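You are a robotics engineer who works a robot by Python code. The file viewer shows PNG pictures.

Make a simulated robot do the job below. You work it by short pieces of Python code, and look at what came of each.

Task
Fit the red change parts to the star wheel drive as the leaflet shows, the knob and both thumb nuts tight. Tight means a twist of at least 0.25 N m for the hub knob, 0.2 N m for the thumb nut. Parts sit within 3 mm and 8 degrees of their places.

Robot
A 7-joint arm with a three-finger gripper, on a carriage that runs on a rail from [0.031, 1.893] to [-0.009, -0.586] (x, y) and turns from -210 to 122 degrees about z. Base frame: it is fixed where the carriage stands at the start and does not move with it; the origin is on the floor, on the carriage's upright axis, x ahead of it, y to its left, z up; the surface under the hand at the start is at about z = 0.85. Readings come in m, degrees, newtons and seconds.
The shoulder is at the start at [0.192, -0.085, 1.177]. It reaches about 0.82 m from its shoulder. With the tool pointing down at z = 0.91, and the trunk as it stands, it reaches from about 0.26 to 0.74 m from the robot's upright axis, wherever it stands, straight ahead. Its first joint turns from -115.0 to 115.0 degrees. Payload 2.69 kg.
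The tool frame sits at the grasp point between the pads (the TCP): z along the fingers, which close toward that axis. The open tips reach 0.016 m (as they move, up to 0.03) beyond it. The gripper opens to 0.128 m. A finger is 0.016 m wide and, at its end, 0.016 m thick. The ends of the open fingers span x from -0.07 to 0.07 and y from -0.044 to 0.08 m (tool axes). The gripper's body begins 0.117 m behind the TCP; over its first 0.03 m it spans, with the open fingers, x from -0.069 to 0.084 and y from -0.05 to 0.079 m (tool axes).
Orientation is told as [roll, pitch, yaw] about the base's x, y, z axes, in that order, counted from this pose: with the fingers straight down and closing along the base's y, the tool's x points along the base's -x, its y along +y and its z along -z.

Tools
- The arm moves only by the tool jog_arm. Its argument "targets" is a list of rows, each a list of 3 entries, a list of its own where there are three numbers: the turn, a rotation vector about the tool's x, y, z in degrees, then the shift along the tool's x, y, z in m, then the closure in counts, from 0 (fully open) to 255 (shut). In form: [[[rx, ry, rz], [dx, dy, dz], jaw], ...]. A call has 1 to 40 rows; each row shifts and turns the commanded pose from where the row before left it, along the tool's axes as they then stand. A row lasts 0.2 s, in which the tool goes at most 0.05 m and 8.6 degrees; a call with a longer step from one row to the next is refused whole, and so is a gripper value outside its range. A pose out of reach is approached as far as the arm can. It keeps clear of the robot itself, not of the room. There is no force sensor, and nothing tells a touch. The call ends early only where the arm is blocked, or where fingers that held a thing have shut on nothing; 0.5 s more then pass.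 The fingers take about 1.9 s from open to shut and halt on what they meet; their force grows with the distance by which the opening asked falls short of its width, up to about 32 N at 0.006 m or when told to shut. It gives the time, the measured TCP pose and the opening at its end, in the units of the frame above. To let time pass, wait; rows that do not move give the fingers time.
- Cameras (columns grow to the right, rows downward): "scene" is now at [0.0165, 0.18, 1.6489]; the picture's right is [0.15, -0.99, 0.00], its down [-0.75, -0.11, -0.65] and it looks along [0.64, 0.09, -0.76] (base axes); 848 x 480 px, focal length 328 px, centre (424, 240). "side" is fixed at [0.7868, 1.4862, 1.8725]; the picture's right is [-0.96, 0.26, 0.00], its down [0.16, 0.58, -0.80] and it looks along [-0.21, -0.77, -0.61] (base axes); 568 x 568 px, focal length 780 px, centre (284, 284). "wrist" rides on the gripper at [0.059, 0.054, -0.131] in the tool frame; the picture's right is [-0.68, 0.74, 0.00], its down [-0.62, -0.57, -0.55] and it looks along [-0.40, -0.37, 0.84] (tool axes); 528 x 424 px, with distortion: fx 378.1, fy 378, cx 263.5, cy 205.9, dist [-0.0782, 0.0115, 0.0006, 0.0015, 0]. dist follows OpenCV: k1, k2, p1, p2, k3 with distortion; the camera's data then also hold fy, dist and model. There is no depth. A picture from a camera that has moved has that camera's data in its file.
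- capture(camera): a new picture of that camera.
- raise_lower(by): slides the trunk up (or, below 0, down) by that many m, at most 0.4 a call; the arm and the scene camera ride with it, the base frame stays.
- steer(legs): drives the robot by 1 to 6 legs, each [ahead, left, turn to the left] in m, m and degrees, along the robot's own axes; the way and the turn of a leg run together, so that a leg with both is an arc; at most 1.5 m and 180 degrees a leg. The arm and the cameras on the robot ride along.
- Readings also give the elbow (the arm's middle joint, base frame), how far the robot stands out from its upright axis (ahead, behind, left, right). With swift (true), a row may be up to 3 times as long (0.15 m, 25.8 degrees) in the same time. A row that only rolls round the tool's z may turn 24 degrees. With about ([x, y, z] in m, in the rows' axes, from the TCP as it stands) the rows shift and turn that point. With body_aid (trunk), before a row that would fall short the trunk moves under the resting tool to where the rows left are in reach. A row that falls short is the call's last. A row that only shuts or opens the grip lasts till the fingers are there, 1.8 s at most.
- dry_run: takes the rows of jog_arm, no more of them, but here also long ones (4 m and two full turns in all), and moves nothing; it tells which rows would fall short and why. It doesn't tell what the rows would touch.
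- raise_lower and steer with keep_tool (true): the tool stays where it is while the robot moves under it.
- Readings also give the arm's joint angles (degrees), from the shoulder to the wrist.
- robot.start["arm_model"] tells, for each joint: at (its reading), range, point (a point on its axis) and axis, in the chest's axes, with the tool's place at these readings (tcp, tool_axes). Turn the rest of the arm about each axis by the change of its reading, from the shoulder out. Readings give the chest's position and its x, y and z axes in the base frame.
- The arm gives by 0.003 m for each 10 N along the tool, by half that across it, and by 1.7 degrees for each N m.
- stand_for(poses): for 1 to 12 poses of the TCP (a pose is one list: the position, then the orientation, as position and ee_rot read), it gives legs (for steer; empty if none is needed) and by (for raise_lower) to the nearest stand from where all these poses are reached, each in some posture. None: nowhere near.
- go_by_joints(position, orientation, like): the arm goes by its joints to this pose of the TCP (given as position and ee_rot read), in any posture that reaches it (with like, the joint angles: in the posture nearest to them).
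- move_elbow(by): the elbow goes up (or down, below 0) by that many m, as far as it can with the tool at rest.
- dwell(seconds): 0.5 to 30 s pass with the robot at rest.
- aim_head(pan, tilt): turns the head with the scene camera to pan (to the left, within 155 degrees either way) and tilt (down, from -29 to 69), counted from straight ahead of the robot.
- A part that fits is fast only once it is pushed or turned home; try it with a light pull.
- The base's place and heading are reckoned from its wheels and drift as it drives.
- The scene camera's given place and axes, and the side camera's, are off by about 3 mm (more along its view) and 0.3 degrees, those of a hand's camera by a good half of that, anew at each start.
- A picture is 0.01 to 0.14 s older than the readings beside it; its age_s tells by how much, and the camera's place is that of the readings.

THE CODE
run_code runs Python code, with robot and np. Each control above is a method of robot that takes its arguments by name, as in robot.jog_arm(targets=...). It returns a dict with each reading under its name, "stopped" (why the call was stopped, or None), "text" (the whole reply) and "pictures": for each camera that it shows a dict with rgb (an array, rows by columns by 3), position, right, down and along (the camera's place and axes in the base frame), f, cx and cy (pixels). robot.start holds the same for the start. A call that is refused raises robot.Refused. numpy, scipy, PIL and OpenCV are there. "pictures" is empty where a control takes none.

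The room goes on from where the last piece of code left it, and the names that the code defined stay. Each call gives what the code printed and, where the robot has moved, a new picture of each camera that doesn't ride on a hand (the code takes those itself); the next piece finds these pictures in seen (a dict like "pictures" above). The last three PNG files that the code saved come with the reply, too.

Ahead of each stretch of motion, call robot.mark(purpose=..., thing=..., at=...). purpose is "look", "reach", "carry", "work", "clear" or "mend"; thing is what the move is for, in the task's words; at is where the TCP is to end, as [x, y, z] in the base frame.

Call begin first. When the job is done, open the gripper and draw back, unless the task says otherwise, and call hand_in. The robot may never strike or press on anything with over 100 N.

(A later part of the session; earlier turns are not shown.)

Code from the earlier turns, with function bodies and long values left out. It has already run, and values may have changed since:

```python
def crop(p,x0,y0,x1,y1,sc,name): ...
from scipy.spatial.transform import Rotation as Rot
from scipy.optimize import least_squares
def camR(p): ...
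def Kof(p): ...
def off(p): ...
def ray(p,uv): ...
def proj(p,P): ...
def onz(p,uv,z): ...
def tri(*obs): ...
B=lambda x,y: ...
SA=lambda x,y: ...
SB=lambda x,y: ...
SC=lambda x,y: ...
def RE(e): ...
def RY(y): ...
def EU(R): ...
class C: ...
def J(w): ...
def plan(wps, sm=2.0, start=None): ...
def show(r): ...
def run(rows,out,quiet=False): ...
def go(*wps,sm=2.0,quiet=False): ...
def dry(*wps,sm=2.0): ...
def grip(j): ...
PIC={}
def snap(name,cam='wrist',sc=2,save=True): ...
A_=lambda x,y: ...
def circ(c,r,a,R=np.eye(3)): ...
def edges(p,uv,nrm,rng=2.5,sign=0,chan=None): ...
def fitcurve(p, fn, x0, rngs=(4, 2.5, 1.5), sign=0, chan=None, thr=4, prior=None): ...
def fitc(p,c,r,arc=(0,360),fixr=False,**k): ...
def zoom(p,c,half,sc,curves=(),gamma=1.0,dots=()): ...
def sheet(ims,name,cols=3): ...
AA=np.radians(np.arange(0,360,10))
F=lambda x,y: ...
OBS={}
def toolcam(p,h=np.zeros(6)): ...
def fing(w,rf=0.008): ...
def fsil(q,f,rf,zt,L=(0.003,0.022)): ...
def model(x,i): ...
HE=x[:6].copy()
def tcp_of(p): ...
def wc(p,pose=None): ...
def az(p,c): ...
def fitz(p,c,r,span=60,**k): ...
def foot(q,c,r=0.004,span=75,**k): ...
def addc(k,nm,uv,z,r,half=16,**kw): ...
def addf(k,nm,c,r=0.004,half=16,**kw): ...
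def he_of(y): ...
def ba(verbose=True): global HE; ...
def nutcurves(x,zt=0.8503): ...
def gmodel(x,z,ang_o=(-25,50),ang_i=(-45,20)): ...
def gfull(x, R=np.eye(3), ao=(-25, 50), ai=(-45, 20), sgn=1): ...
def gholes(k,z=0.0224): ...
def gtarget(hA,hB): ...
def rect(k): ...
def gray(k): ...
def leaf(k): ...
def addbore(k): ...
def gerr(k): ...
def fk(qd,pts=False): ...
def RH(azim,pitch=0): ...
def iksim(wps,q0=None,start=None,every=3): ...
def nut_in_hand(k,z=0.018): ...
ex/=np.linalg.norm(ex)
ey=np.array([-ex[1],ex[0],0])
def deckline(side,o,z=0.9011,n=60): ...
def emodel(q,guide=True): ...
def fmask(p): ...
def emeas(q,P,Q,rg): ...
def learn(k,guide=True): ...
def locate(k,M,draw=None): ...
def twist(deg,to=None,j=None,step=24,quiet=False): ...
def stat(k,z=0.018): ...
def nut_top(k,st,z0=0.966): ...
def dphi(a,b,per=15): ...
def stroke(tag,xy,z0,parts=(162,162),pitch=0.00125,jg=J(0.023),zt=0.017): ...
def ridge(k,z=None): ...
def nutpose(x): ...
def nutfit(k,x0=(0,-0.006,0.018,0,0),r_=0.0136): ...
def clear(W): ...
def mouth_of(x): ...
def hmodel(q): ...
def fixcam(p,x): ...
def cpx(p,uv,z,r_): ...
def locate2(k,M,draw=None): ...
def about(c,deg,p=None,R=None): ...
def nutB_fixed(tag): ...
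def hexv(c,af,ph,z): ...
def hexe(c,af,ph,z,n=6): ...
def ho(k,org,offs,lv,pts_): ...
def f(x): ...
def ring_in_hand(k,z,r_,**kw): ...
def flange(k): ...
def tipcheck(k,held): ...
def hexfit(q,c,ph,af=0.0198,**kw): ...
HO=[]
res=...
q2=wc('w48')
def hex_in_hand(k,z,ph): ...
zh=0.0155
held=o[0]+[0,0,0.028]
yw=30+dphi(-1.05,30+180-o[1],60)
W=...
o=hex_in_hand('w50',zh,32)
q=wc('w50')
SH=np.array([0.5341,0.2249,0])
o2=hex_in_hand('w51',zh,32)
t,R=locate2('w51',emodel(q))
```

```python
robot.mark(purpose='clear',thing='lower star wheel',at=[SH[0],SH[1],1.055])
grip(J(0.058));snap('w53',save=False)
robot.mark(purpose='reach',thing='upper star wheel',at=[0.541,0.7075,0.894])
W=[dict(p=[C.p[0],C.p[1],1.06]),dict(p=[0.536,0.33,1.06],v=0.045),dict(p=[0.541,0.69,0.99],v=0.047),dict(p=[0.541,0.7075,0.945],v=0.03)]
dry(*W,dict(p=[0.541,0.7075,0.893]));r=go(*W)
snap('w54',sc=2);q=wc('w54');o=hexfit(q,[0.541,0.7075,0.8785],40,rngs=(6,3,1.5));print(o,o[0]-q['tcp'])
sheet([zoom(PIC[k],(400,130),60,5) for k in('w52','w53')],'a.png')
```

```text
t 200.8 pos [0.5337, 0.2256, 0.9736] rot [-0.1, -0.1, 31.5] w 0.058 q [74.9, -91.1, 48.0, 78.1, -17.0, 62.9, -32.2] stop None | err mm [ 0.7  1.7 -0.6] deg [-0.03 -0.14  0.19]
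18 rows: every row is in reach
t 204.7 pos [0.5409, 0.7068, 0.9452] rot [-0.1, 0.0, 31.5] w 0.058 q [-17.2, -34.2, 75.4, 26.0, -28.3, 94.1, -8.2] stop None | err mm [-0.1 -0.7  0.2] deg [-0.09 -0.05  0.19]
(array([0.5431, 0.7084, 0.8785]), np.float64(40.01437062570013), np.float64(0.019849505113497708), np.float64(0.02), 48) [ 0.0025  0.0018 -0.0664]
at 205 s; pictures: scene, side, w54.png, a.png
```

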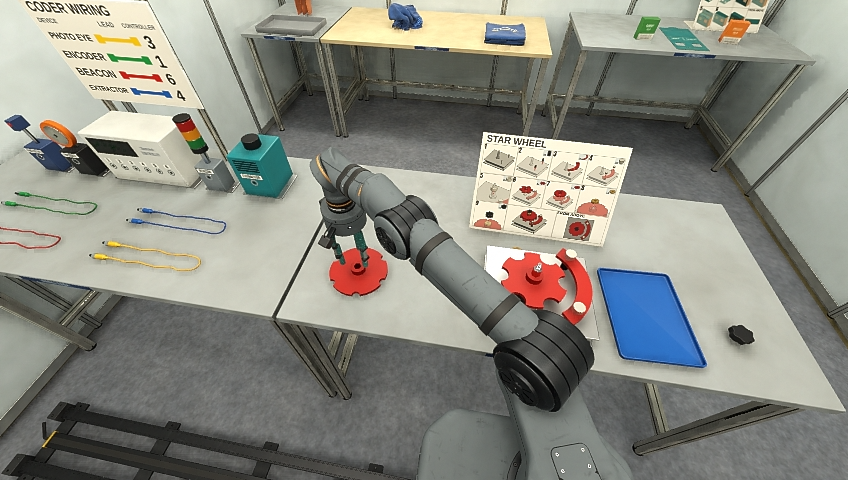

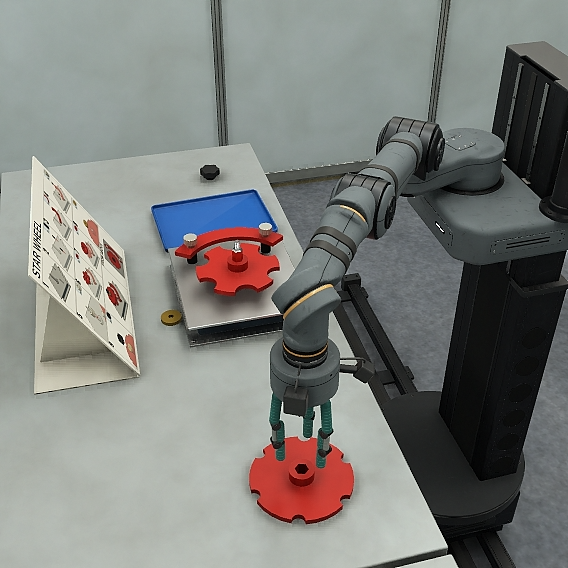

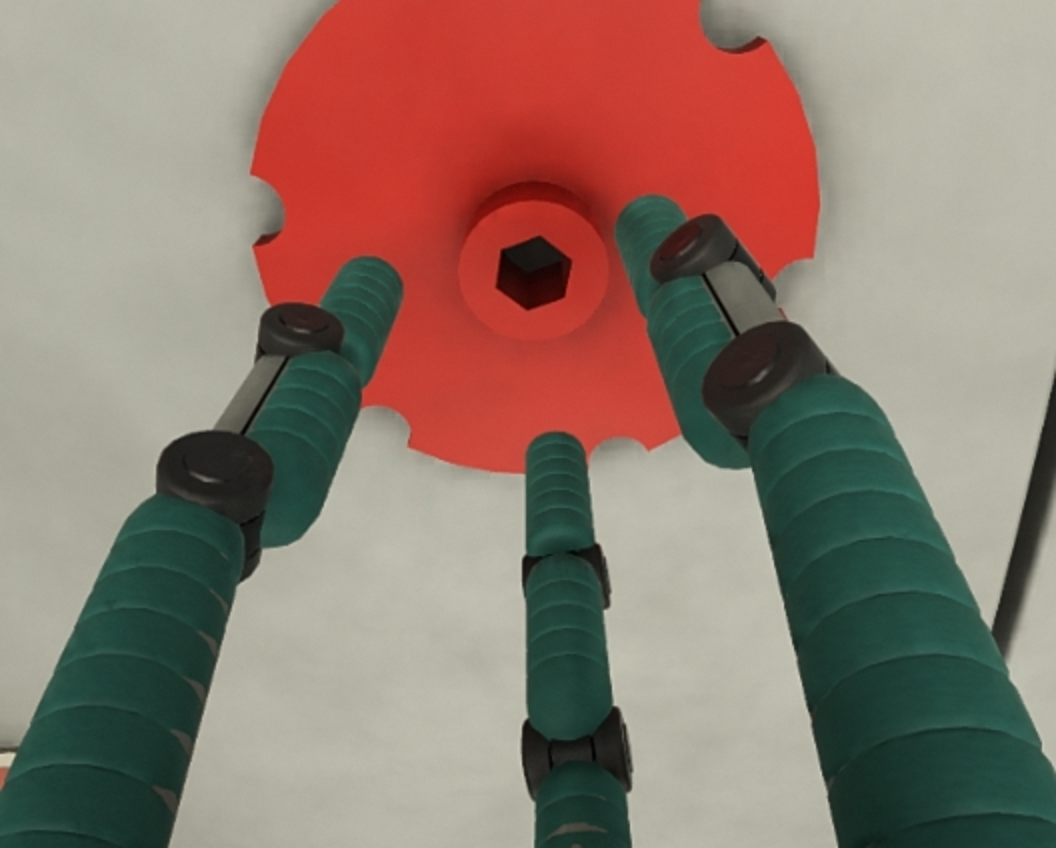

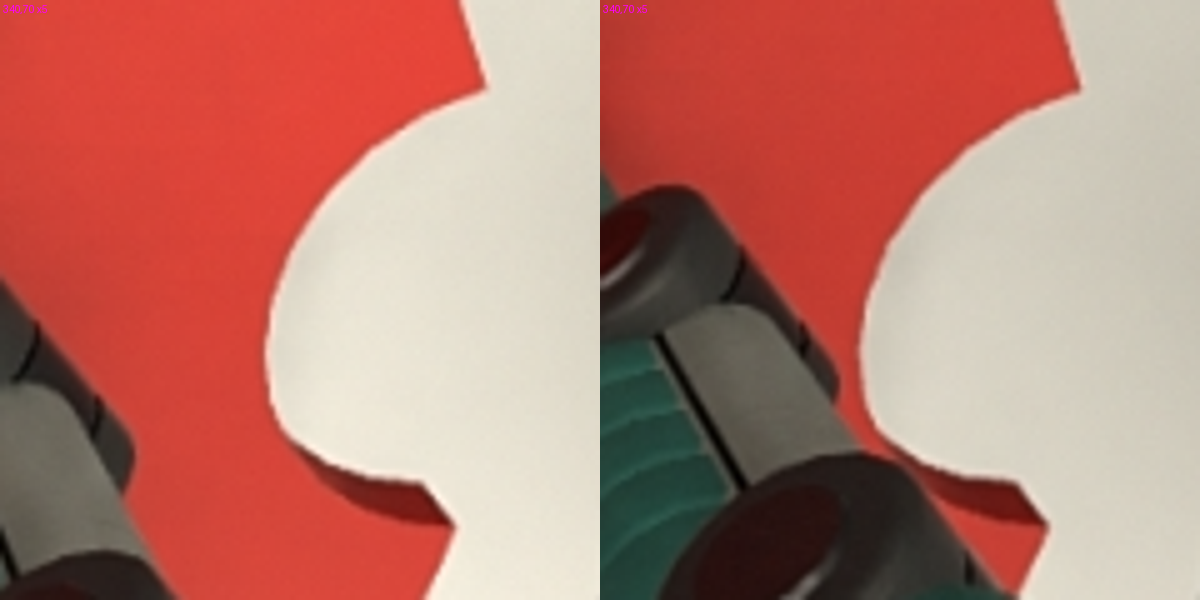

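```python
t=o[0]-0.5*(q['tcp']-C.p)
r=go(dict(p=[t[0],t[1],0.92],v=0.02),dict(p=[t[0],t[1],0.8935],v=0.015))
snap('w55',save=False);q2=wc('w55');o2=hexfit(q2,o[0],40);print(o2,o2[0]-q2['tcp'])
grip(255);snap('w56',save=False)
zh=0.0155;o=hex_in_hand('w56',zh,(31.5+180-40)%60);held=o[0]+[0,0,0.028];yw=50+dphi(-1.05,50+180-o[1],60);print(yw)
assert o[3]<0.2 and abs(yw-50)<4
robot.mark(purpose='carry',thing='upper star wheel',at=[SH[0],SH[1],0.959+held[2]])
x_,y_=SH[0]-0.001,SH[1]-0.0008
W=[dict(p=C.p+[0,0,0.015],v=0.02),dict(p=C.p+[-0.002,-0.01,0.08]),dict(p=[0.536,0.42,1.075],R=RY(yw-6),v=0.045),dict(p=[x_,y_+0.004,1.08],R=RY(yw),v=0.045),dict(p=[x_,y_,1.065],v=0.012),dict(p=[x_,y_,1.033],v=0.014)]
dry(*W);r=go(*W)
d=tipcheck('w57',held);o=hex_in_hand('w57',zh,o[1]);crop(PIC['w57'],0,0,528,424,2,'b.png')
q=wc('w57');t,R=locate2('w57',emodel(q));print(SH-t-R@held)
```

```text
t 206.1 pos [0.5424, 0.7093, 0.8945] rot [-0.1, -0.1, 31.5] w 0.058 q [-18.6, -32.3, 81.9, 24.1, -25.9, 88.1, -6.3] stop None | err mm [-0.9  0.5  1. ] deg [-0.03 -0.14  0.19]
(array([0.5425, 0.7087, 0.8785]), np.float64(40.1990412304823), np.float64(0.019942463136631068), np.float64(0.02), 48) [-0.0008 -0.0001 -0.0154]
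t 207.3 pos [0.5424, 0.7092, 0.8947] rot [-0.1, -0.1, 31.5] w 0.0408 q [-18.7, -32.2, 81.8, 24.1, -25.8, 88.1, -6.5] stop None | err mm [-0.9  0.4  1.2] deg [-0.03 -0.14  0.19]
w56 in hand (array([-0.0004, -0.0003,  0.0155]), np.float64(50.3990446905553), np.float64(0.01996225854712335), np.float64(0.03), 48)
49.349044690555274
20 rows: every row is in reach
t 211.6 pos [0.5348, 0.2255, 1.0325] rot [0.0, 0.4, 49.2] w 0.0408 q [70.2, -86.6, 40.7, 77.6, -20.5, 72.9, -53.1] stop None | err mm [ 1.7  1.4 -0.5] deg [-0.3   0.26 -0.15]
tip - part mm [-1.63 -0.22 13.57] (np.float64(0.07), 47)
w57 in hand (array([-0.0004, -0.0003,  0.0155]), np.float64(50.32659652694164), np.float64(0.019988375564788177), np.float64(0.03), 48)
w57 tcp [0.5361 0.2247 1.0326] vs cmd [ 3.03  0.56 -0.35] corr [ 1.  -0.8 -0.1 -1.4 -0.2  2.7] n 99 7 cost 15.5
[-0.0023  0.0004 -0.9891]
at 212 s; pictures: scene, side, a.png, b.png
```

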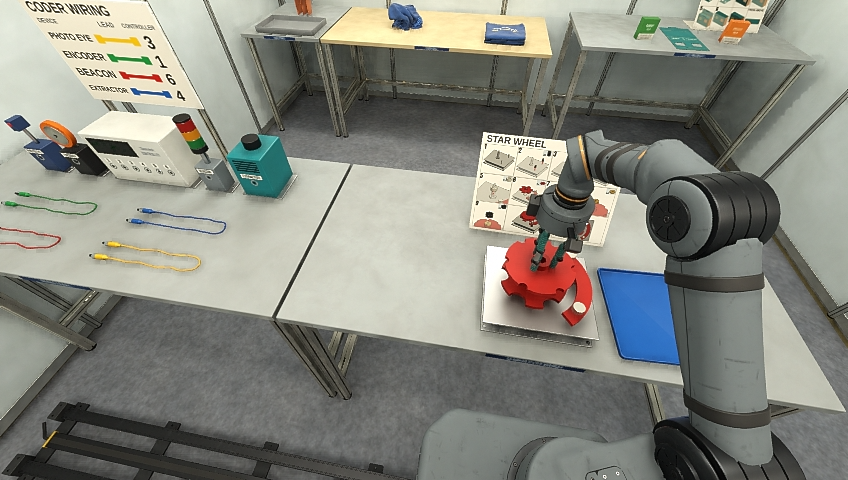

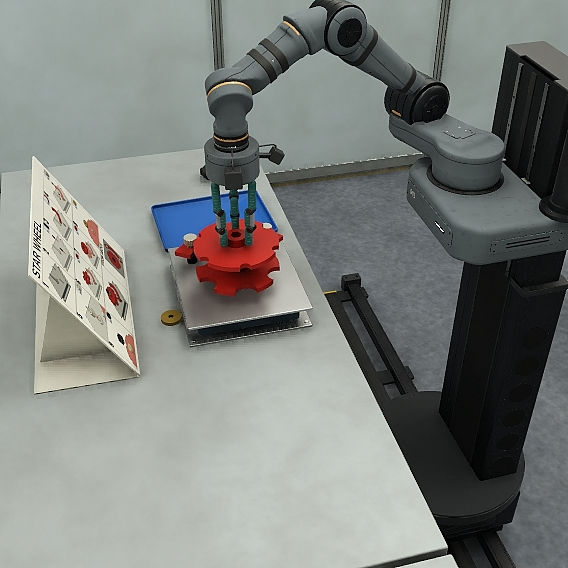

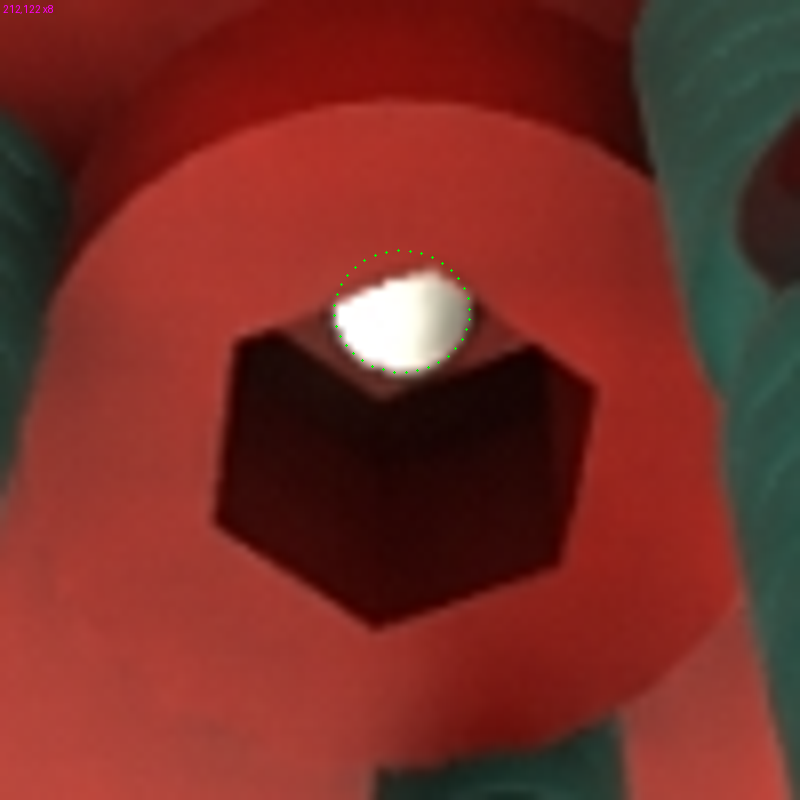

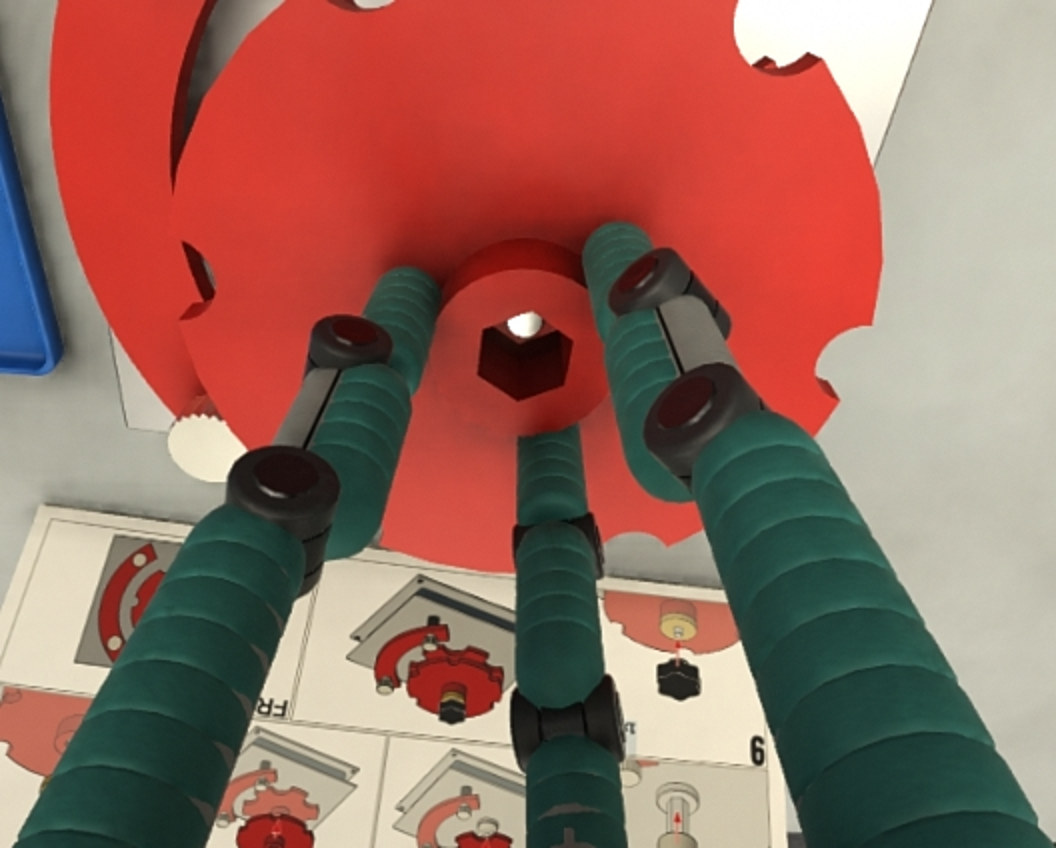

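```python
r=go(dict(p=C.p+[-0.0009,0,-0.0015],v=0.004),dict(p=C.p+[-0.0009,0,-0.0095],v=0.004),sm=1)
d=tipcheck('w58',held);o2=hex_in_hand('w58',zh,o[1]);t,R=locate2('w58',emodel(q))
if np.linalg.norm(o2[0]-o[0])<0.0005 and t[2]-C.p[2]<0.0018:
    r=go(dict(p=[C.p[0],C.p[1],1.0018],v=0.009))
snap('w59',sc=2)
ims=[];obs=[]
for k,uv in(('w38',(130.5,174)),('w11',F(1042,335))):
    c=addc(k,'washer',uv,0.8565,0.0055,half=30,rngs=(2,1.5,1));obs.append((wc(k),OBS.pop((k,'washer'))))
for k in('f0o','f1o'):
    c=addc(k,'washer',proj(wc(k),c)[0],0.8565,0.0055,half=30,rngs=(3,1.5,1));obs.append((wc(k),OBS.pop((k,'washer'))))
WA,e=tri(*obs);print(WA,e)
q=wc('w38');c=onz(q,obs[0][1],0.8565);a_=az(q,c);o=fitc(q,c,0.02,arc=(a_-10,a_+150));print(o,fitz(q,[c[0],c[1],0.8505],o[1],span=30))
print('deck edge x at washer',(SH+ex*0.1245+ey*((WA-SH)@ey))[0],'leaflet foot x',0.7554-0.0156*0.535+0.0386*(WA[1]-0.0237))
sheet(ims,'b.png',4)
```

```text
t 212.7 pos [0.5333, 0.2251, 1.0223] rot [-0.1, 0.3, 49.2] w 0.0408 q [71.1, -87.5, 41.5, 78.5, -19.8, 70.8, -52.3] stop None | err mm [ 1.1  1.  -1.2] deg [-0.29  0.12 -0.15]
tip - part mm [-0.2  -0.04 23.49] (np.float64(0.17), 72)
w58 in hand (array([-0.0004, -0.0004,  0.0155]), np.float64(50.42348133854647), np.float64(0.019930780517350494), np.float64(0.1), 48)
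w58 tcp [0.5341 0.2244 1.023 ] vs cmd [ 1.94  0.25 -0.51] corr [ 0.4 -1.1  0.2 -1.7  0.8  2.3] n 104 6 cost 15.4
t 214.3 pos [0.5332, 0.2244, 1.001] rot [-0.4, 0.0, 49.4] w 0.0408 q [72.5, -88.9, 43.7, 79.7, -18.3, 66.2, -50.9] stop None | err mm [ 1.   0.3 -0.8] deg [-0.26 -0.3   0.05]
w38 washer [0.6815 0.2469 0.8565] 10.85 [130.4614 174.4717] 0.01 72
w11 washer [0.6828 0.2463 0.8565] 10.85 [416.6435 133.5909] 0.11 55
f0o washer [0.682  0.2464 0.8565] 10.78 [108.4682 177.8049] 0.02 72
f1o washer [0.682  0.2466 0.8565] 10.81 [106.4666 178.0741] 0.01 72
[0.6817 0.2456 0.8581] [0.0005 0.0002 0.0003 0.0002]
(array([0.6815, 0.2468, 0.8565]), np.float64(0.021052389215793527), array([130.5648, 174.364 ]), np.float64(0.1), 72) (np.float64(0.8563000555484334), np.float64(0.0045149339712762405), 40)
deck edge x at washer 0.6589966965069031 leaflet foot x 0.7556178223998483
at 214 s; pictures: scene, side, a.png, w59.png, b.png
```

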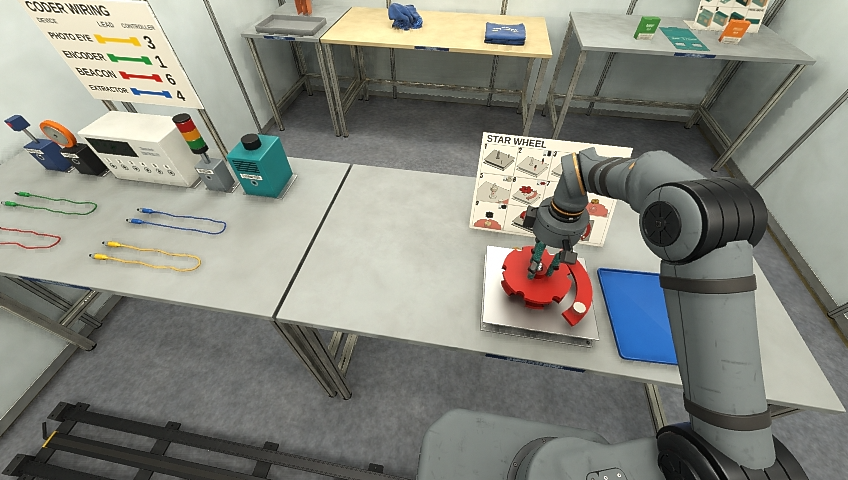

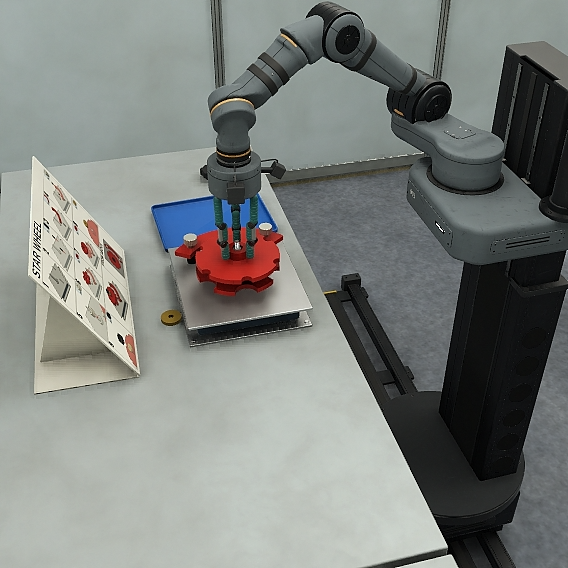

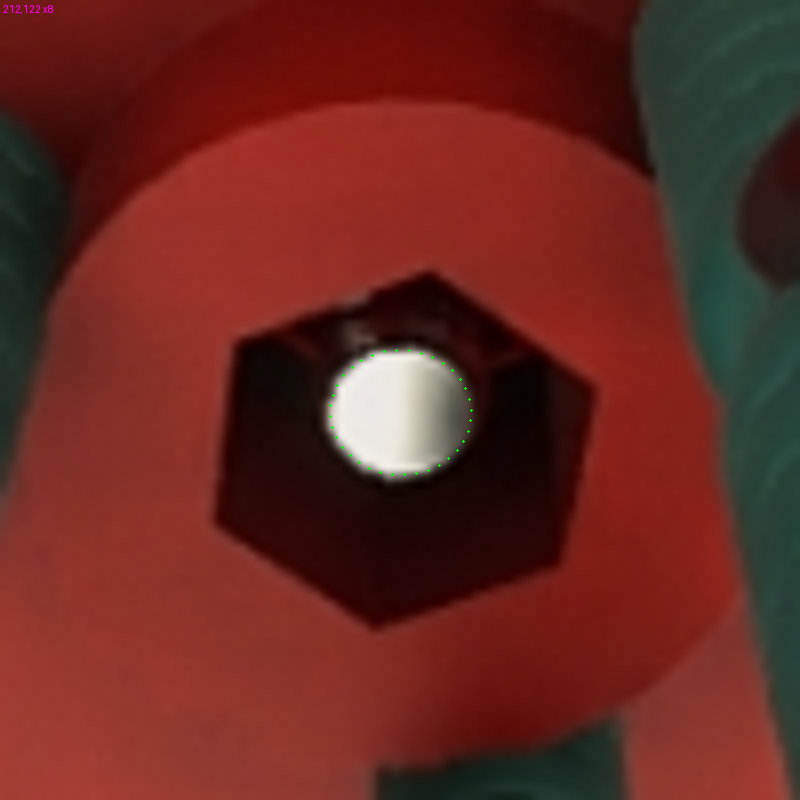

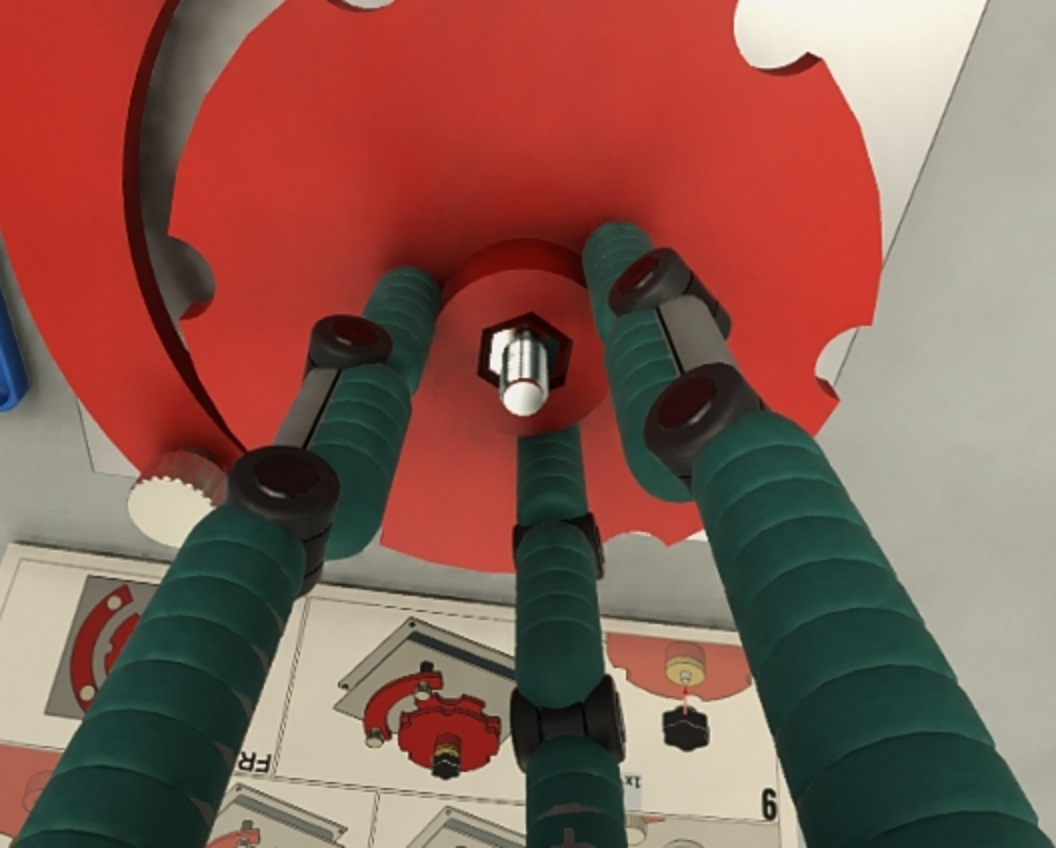

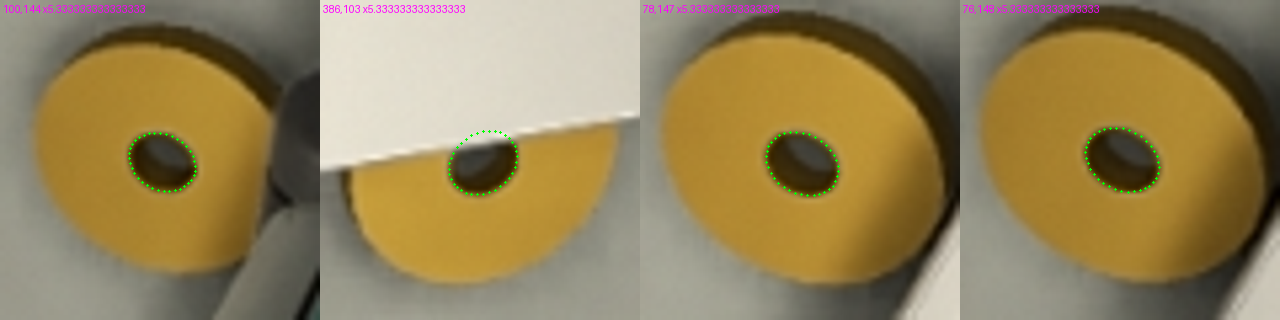

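```python
robot.mark(purpose='clear',thing='upper star wheel',at=[SH[0],SH[1],1.05])
grip(J(0.061));snap('w60',save=False)
robot.mark(purpose='reach',thing='washer',at=[0.699,0.246,0.8815])
W=[dict(p=[C.p[0],C.p[1],1.058],v=0.03),dict(p=[0.61,0.235,1.055],R=RY(40),v=0.04),dict(p=[0.70,0.246,1.02],R=RY(29),v=0.04),dict(p=[0.702,0.246,0.945],v=0.03)]
dry(*W,dict(p=[0.70,0.246,0.8815]));clear(W);r=go(*W)
snap('w61',sc=2.5)
def washer_rel(k):
    q=wc(k);o=fitc(q,[0.6817,0.246,0.858],0.021,arc=(-70,70),fixr=True,chan=[0.5,0.5,-1],rngs=(6,3,1.5),thr=15)
    P,Q=deckline('F',0.1245,n=80);e,n,m=emeas(q,P,Q,5);E=np.array([onz(q,u,0.9011) for u in e[m]]);xe=np.median(E[:,0]-(E[:,1]-0.246)*ey[0])
    print('washer',o[0],o[3:],'rel',np.round((o[0]-q['tcp'])*1e3,1),'edge rel',round((xe-q['tcp'][0])*1e3,1),'tcp-cmd',np.round((q['tcp']-C.p)*1e3,1));return o[0]-q['tcp'],xe-q['tcp'][0]
dw,de=washer_rel('w61')
```

```text
t 215.0 pos [0.5333, 0.2243, 1.001] rot [-0.4, 0.0, 49.4] w 0.0607 q [72.4, -88.8, 43.8, 79.6, -18.3, 66.2, -50.9] stop None | err mm [ 1.1  0.2 -0.8] deg [-0.26 -0.3   0.05]
13 rows: every row is in reach
lowest [0.979 1.    1.021 1.026 1.021 1.01  0.994 0.972 0.944 0.923 0.915]
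leaflet [0.228 0.238 0.237 0.214 0.178 0.141 0.104 0.079 0.063 0.052 0.049]
t 217.7 pos [0.7028, 0.248, 0.9433] rot [-0.2, -0.1, 29.1] w 0.0607 q [34.2, -43.6, 70.3, 37.6, -24.9, 85.6, -44.4] stop None | err mm [ 0.8  2.  -1.7] deg [-0.13 -0.18  0.1 ]
washer [0.6819 0.2461 0.858 ] (np.float64(0.01), 72) rel [-21.   -1.2 -86.2] edge rel -44.7 tcp-cmd [ 0.9  1.3 -0.8]
at 218 s; pictures: scene, side, w61.png
```

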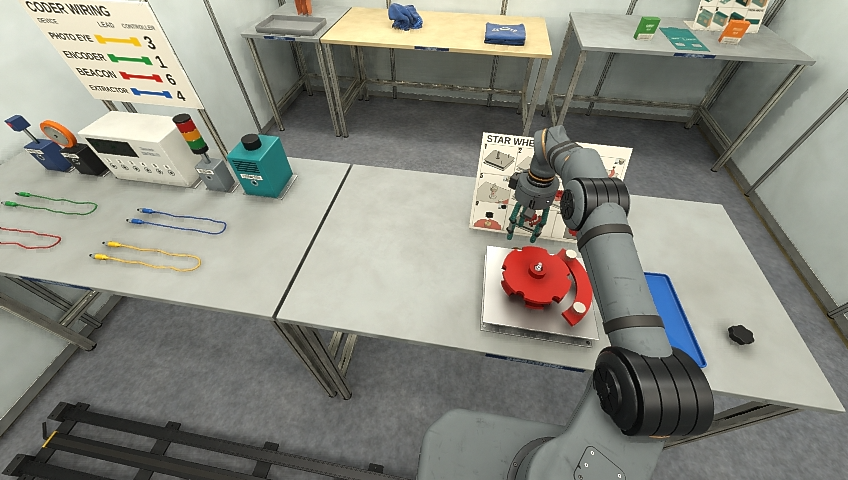

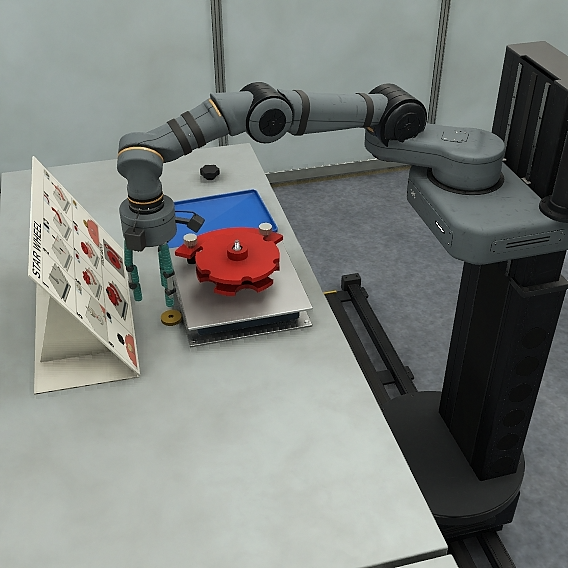

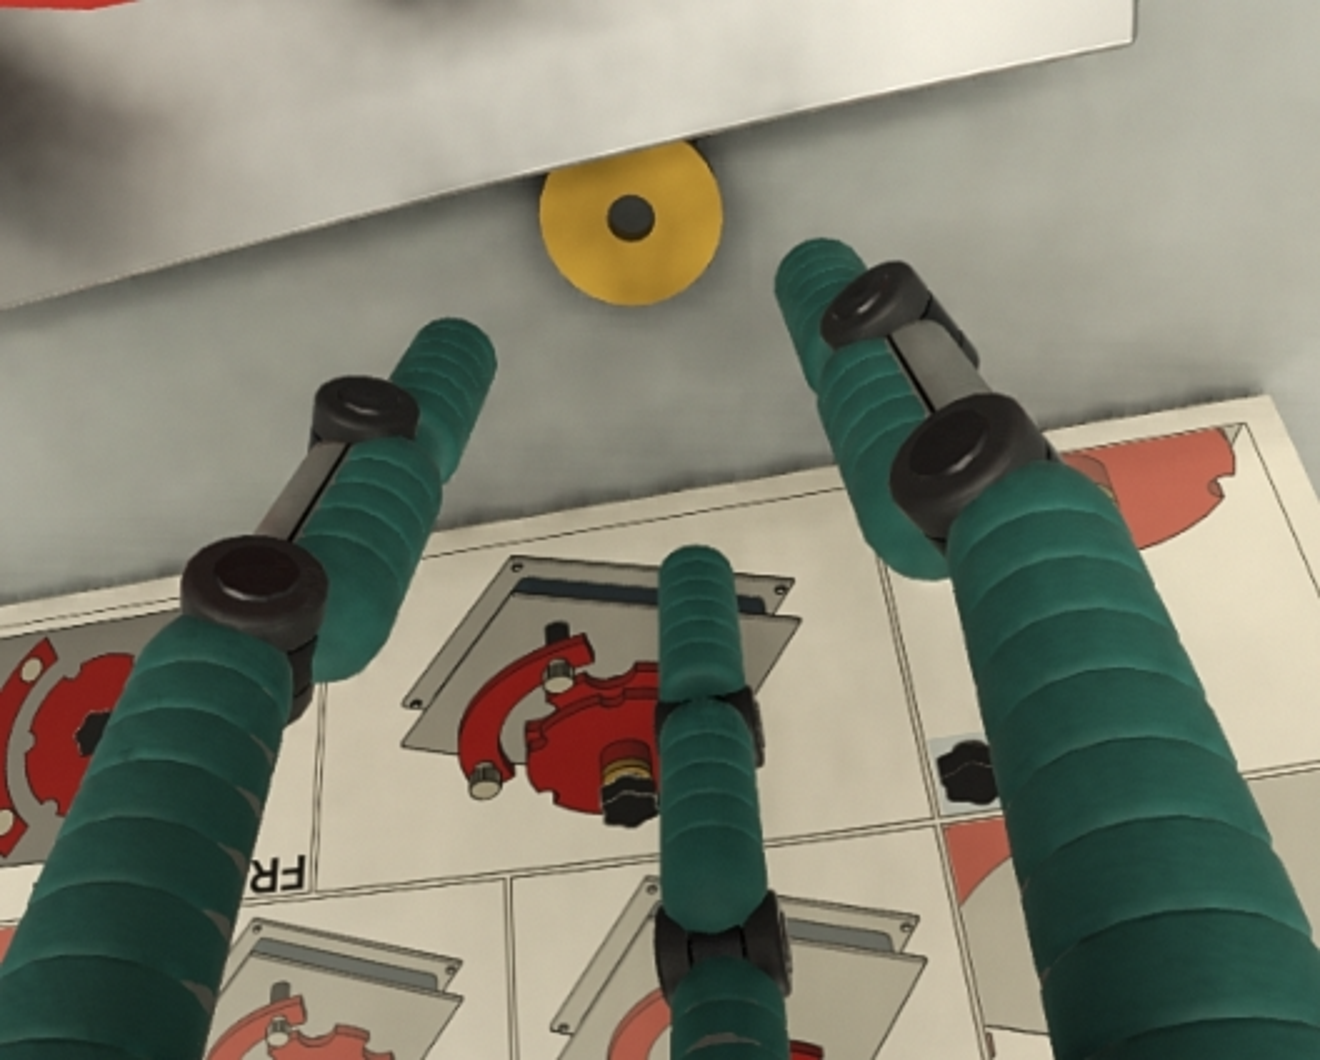

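```python
r=go(dict(p=[0.6995,0.2452,0.905],v=0.018),dict(p=[0.6987,0.2452,0.8818],v=0.010))
snap('w62',save=False);dw,de=washer_rel('w62')
if abs(dw[0]+0.0167)<0.003 and abs(dw[1])<0.002 and dw[2]>-0.025:
    grip(255)
snap('w63',sc=2.5)
def wash_in_hand(k,z=0.0235,c0=(0.0145,0.0083)):
    q=toolcam(PIC[k],HE);a=np.radians(np.arange(0,360,4))
    def fn(x):
        R=Rot.from_rotvec([x[3],x[4],0]).as_matrix();return np.r_[circ(x[:3],0.021,a,R),circ(x[:3],0.00545,AA,R)],np.r_[circ(x[:3],0.021,a+.01,R),circ(x[:3],0.00545,AA+.01,R)]
    x,e,n=fitcurve(q,fn,[c0[0],c0[1],z,0,0],rngs=(7,3,1.5),chan=[0.5,0.5,-1],thr=15);print(k,'washer in hand',x[:3],'tilt',np.degrees(x[3:]),round(e,2),n);return x
wash_in_hand('w62');xw=wash_in_hand('w63')
```

```text
t 219.5 pos [0.6986, 0.246, 0.8823] rot [-0.2, -0.1, 29.1] w 0.0607 q [36.1, -45.7, 77.2, 37.5, -21.7, 76.9, -41.0] stop None | err mm [-0.1  0.8  0.5] deg [-0.13 -0.18  0.1 ]
washer [0.6823 0.246  0.858 ] (np.float64(0.01), 72) rel [-17.    0.4 -24.4] edge rel -41.3 tcp-cmd [0.6 0.4 0.6]
t 220.6 pos [0.6999, 0.2451, 0.8816] rot [-0.2, -0.1, 29.1] w 0.0476 q [35.7, -45.2, 77.2, 37.4, -21.8, 77.1, -41.2] stop None | err mm [ 1.2 -0.1 -0.2] deg [-0.13 -0.18  0.1 ]
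w62 washer in hand [0.0151 0.009  0.0235] tilt [-0.4108  0.3855] 0.01 94
w63 washer in hand [0.0142 0.0084 0.0241] tilt [0.0471 0.0954] 0.09 87
at 221 s; pictures: scene, side, w63.png
```

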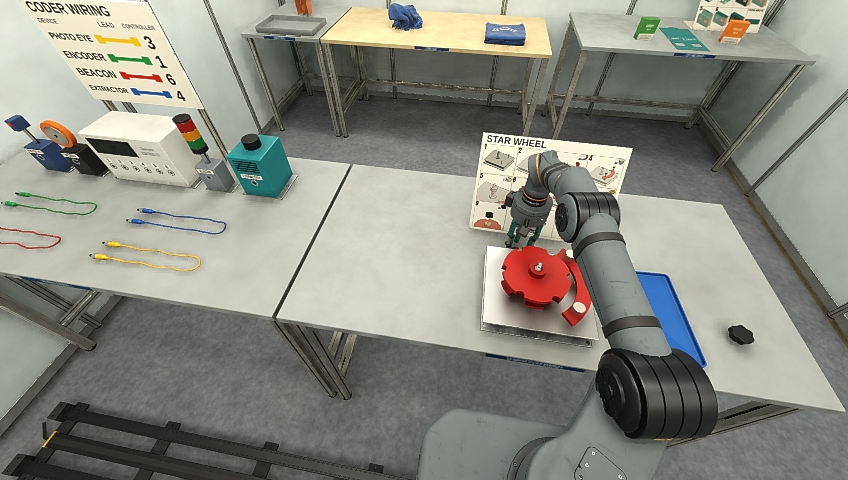

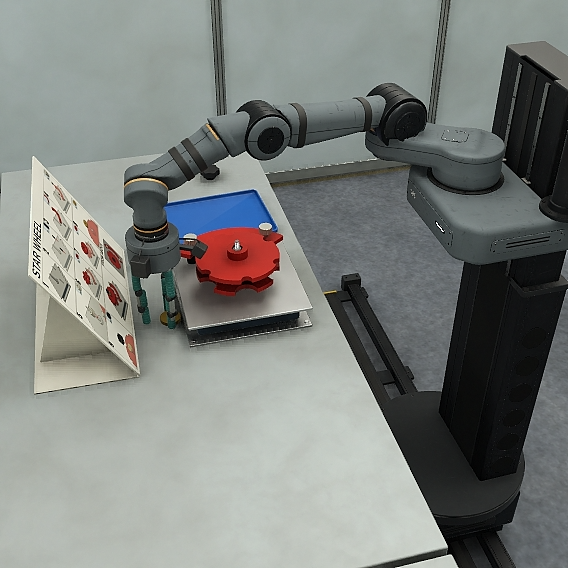

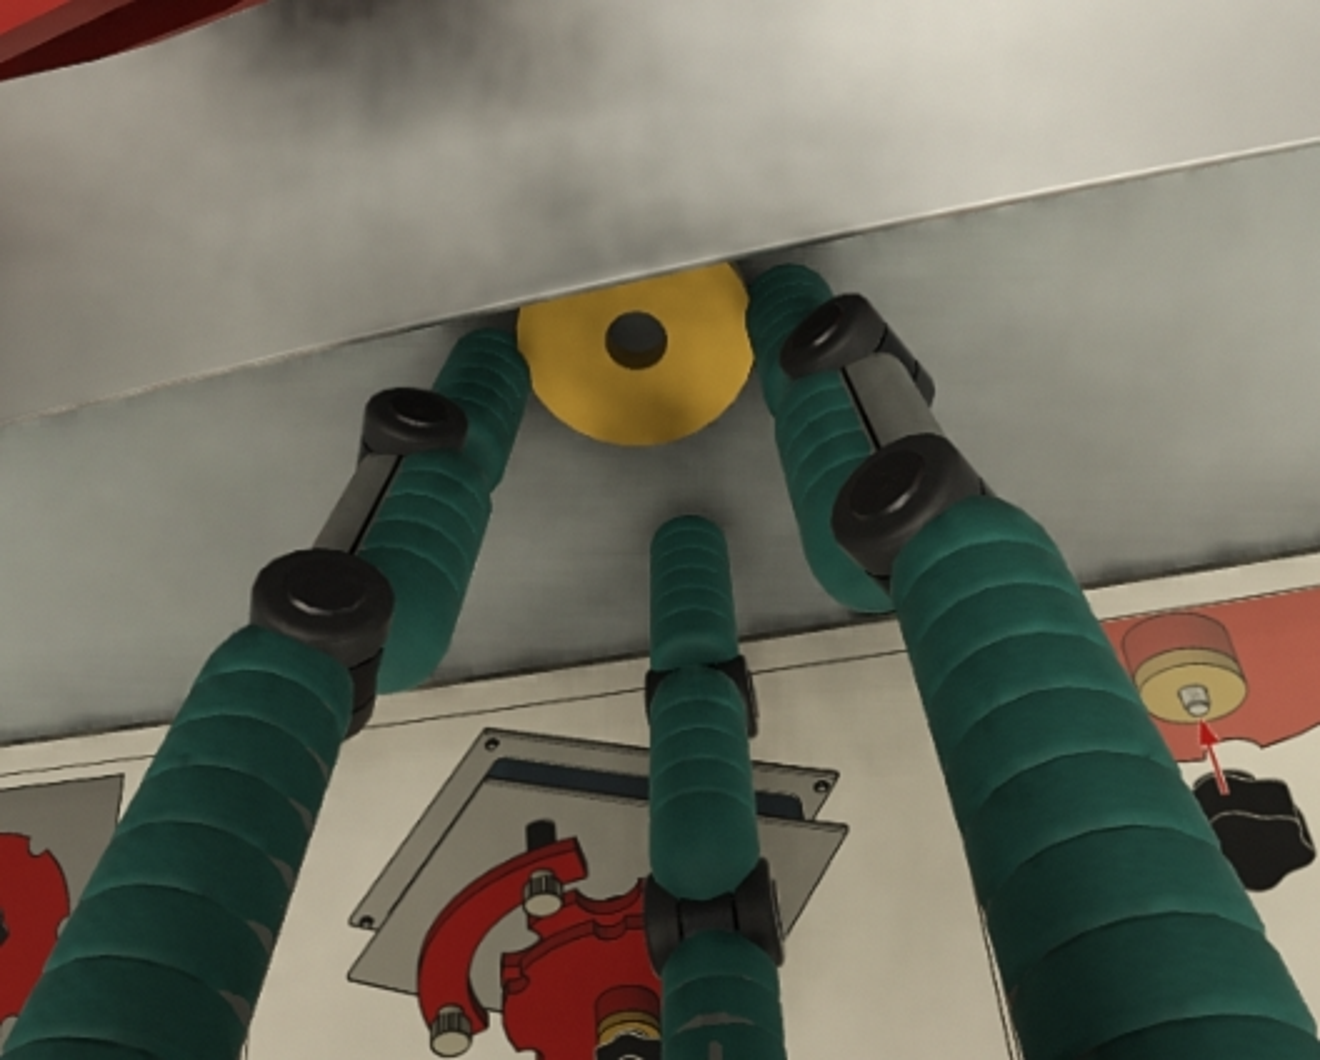

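```python
held=xw[:3]+[0,0,0.007];tg=SH+[0,0,1.0028]-C.R@held+[-0.0012,-0.0004,0];print(tg)
robot.mark(purpose='carry',thing='washer',at=[tg[0],tg[1],0.987+held[2]])
W=[dict(p=C.p+[0.002,0,0.008],v=0.01),dict(p=C.p+[0.007,0,0.03],v=0.02),dict(p=C.p+[0.007,0,0.10],v=0.03),dict(p=[0.65,0.24,1.06]),dict(p=tg+[0.004,0,0.03]),dict(p=tg+[0,0,0.018],v=0.012),dict(p=tg+[0,0,0.005],v=0.01)]
dry(*W);r=go(*W)
snap('w64',sc=2);xw2=wash_in_hand('w64');held=xw2[:3]+[0,0,0.007];q=wc('w64');t,R=locate2('w64',emodel(q));print(SH+[0,0,1.0028]-t-R@held)
zoom(wc('w64'),(254,136),30,14,[circ(SH+[0,0,1.0028],0.004,AA)]).save('a.png')
```

```text
[0.5494 0.224  1.0339]
15 rows: every row is in reach
t 223.9 pos [0.5486, 0.225, 1.039] rot [0.0, 0.1, 29.1] w 0.0476 q [70.0, -85.6, 43.2, 71.7, -21.7, 77.0, -35.2] stop None | err mm [-0.8  1.   0.1] deg [-0.05  0.09  0.1 ]
w64 washer in hand [0.014  0.0082 0.0242] tilt [ 0.6828 -1.3133] 0.13 39
w64 tcp [0.5505 0.2234 1.0382] vs cmd [ 1.11 -0.69 -0.72] corr [ 1.2 -1.4 -0.9 -1.1  0.4  3. ] n 143 7 cost 17.2
[-0.0002  0.0013 -0.0042]
at 224 s; pictures: scene, side, w64.png, a.png
```

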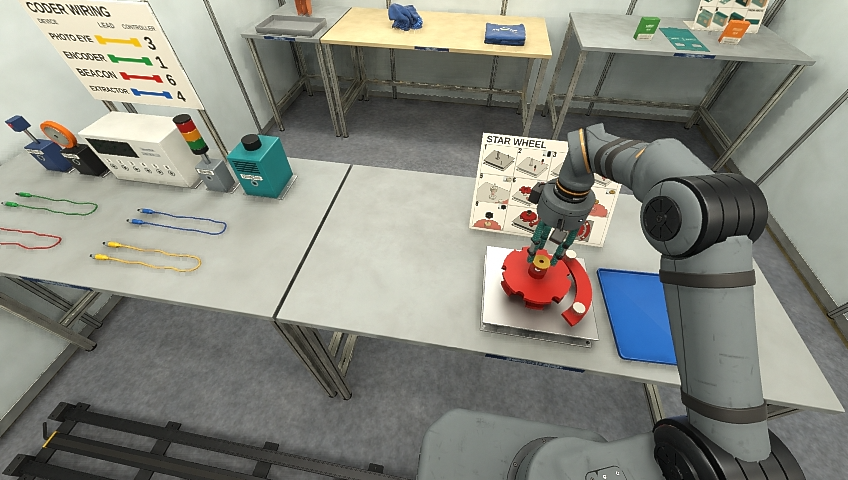

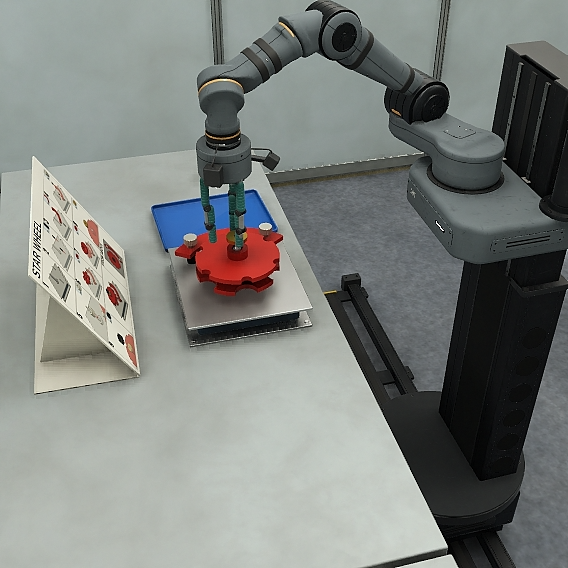

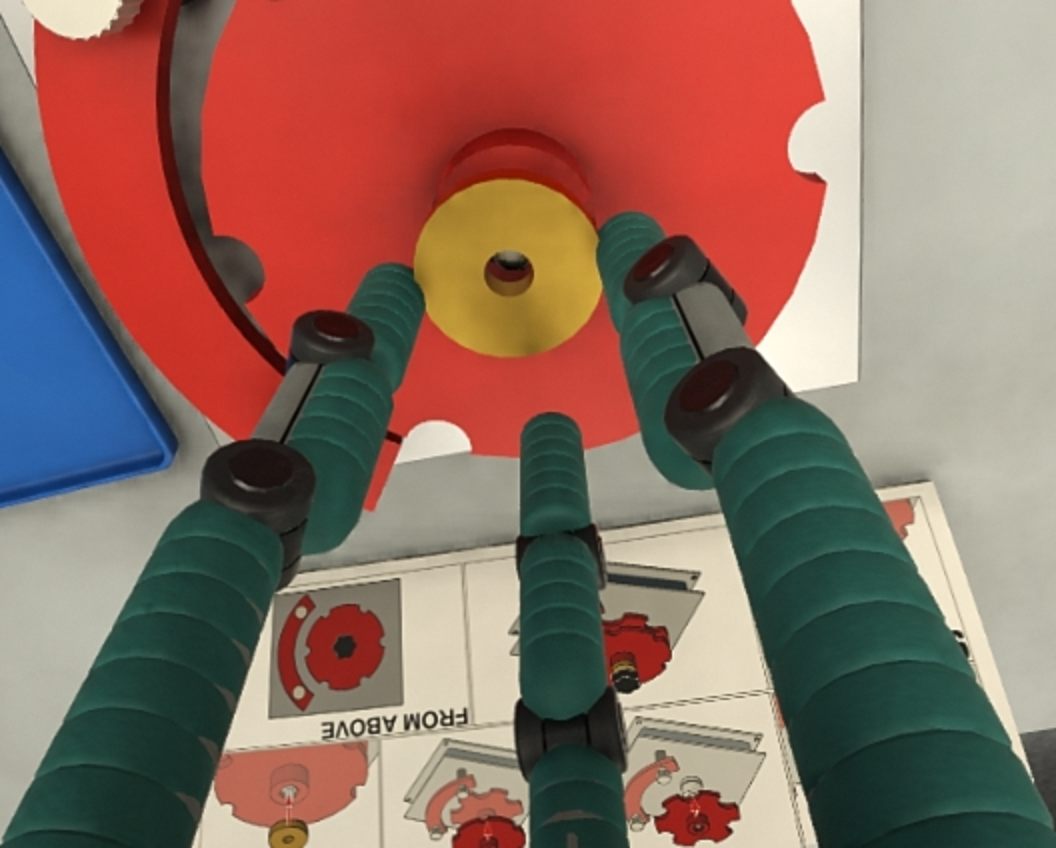

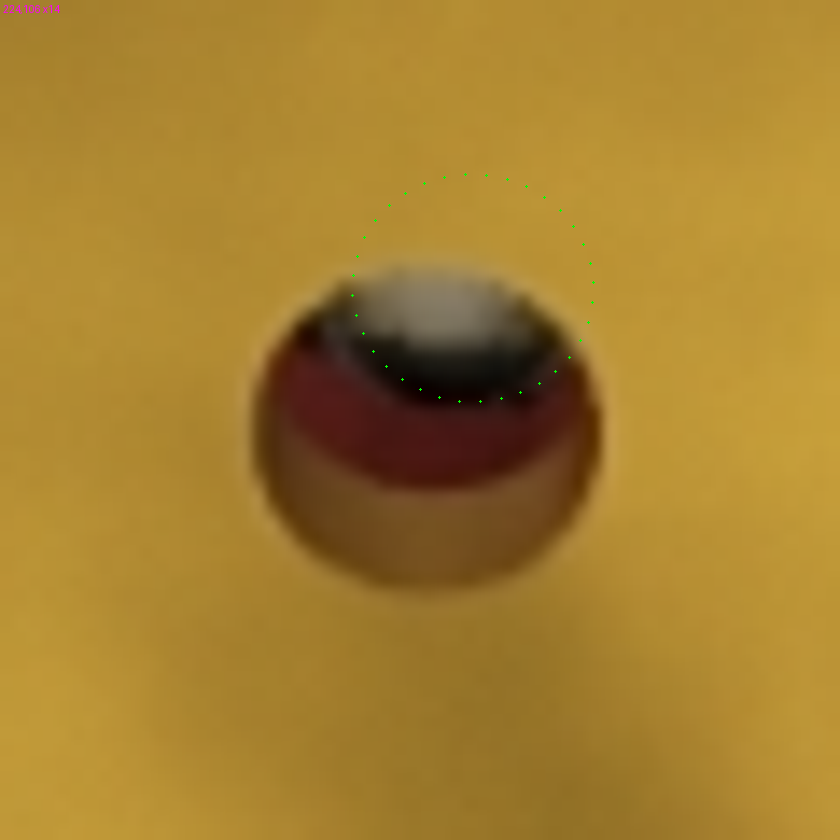

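```python
def whole(k): return fitc(toolcam(PIC[k],HE),xw2[:3],0.00545,chan=[0,1,0],rngs=(3,1.5,1))[2]
u0=whole('w64')
r=go(dict(p=C.p+[-0.0001,0.0008,-0.002],v=0.003),dict(p=C.p+[-0.0001,0.0008,-0.0085],v=0.003),sm=1)
snap('w65',save=False);print(whole('w65')-u0);t,R=locate2('w65',emodel(q));d=SH+[0,0,1.0028]-t-R@held;print(d)
if np.linalg.norm(whole('w65')-u0)<0.8 and d[2]>0.0025:
    r=go(dict(p=[C.p[0],C.p[1],1.0178],v=0.007))
snap('w66',save=False);print(whole('w66')-u0)
sheet([zoom(PIC[k],(254,136),60,6) for k in('w65','w66')],'a.png')
# knob
ims=[]
KN=np.array([0.4914,-0.303,0.8777])
for k in('w0','w15','w17'):
    q=wc(k);ims.append(zoom(q,proj(q,KN)[0],48,5,[circ(KN,0.025,AA)],gamma=0.6))
sheet(ims,'b.png')
```

```text
t 225.0 pos [0.5497, 0.2259, 1.0306] rot [0.0, 0.1, 29.1] w 0.0476 q [70.3, -86.0, 44.1, 72.0, -21.2, 75.5, -34.6] stop None | err mm [0.4 1.1 0.2] deg [-0.05  0.09  0.1 ]
[0.1546 0.2745]
w65 tcp [0.5508 0.2242 1.0298] vs cmd [ 1.54 -0.66 -0.63] corr [ 0.5 -1.1 -1.1 -0.8  0.5  2.6] n 121 7 cost 13.2
[-0.0005  0.0005  0.0042]
t 226.1 pos [0.5499, 0.2247, 1.0167] rot [0.0, 0.1, 29.1] w 0.0476 q [71.1, -86.8, 45.3, 72.7, -20.4, 73.1, -33.7] stop None | err mm [ 0.6 -0.1 -1.1] deg [-0.05  0.09  0.1 ]
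[-0.1465  0.3398]
at 226 s; pictures: scene, side, a.png, b.png
```

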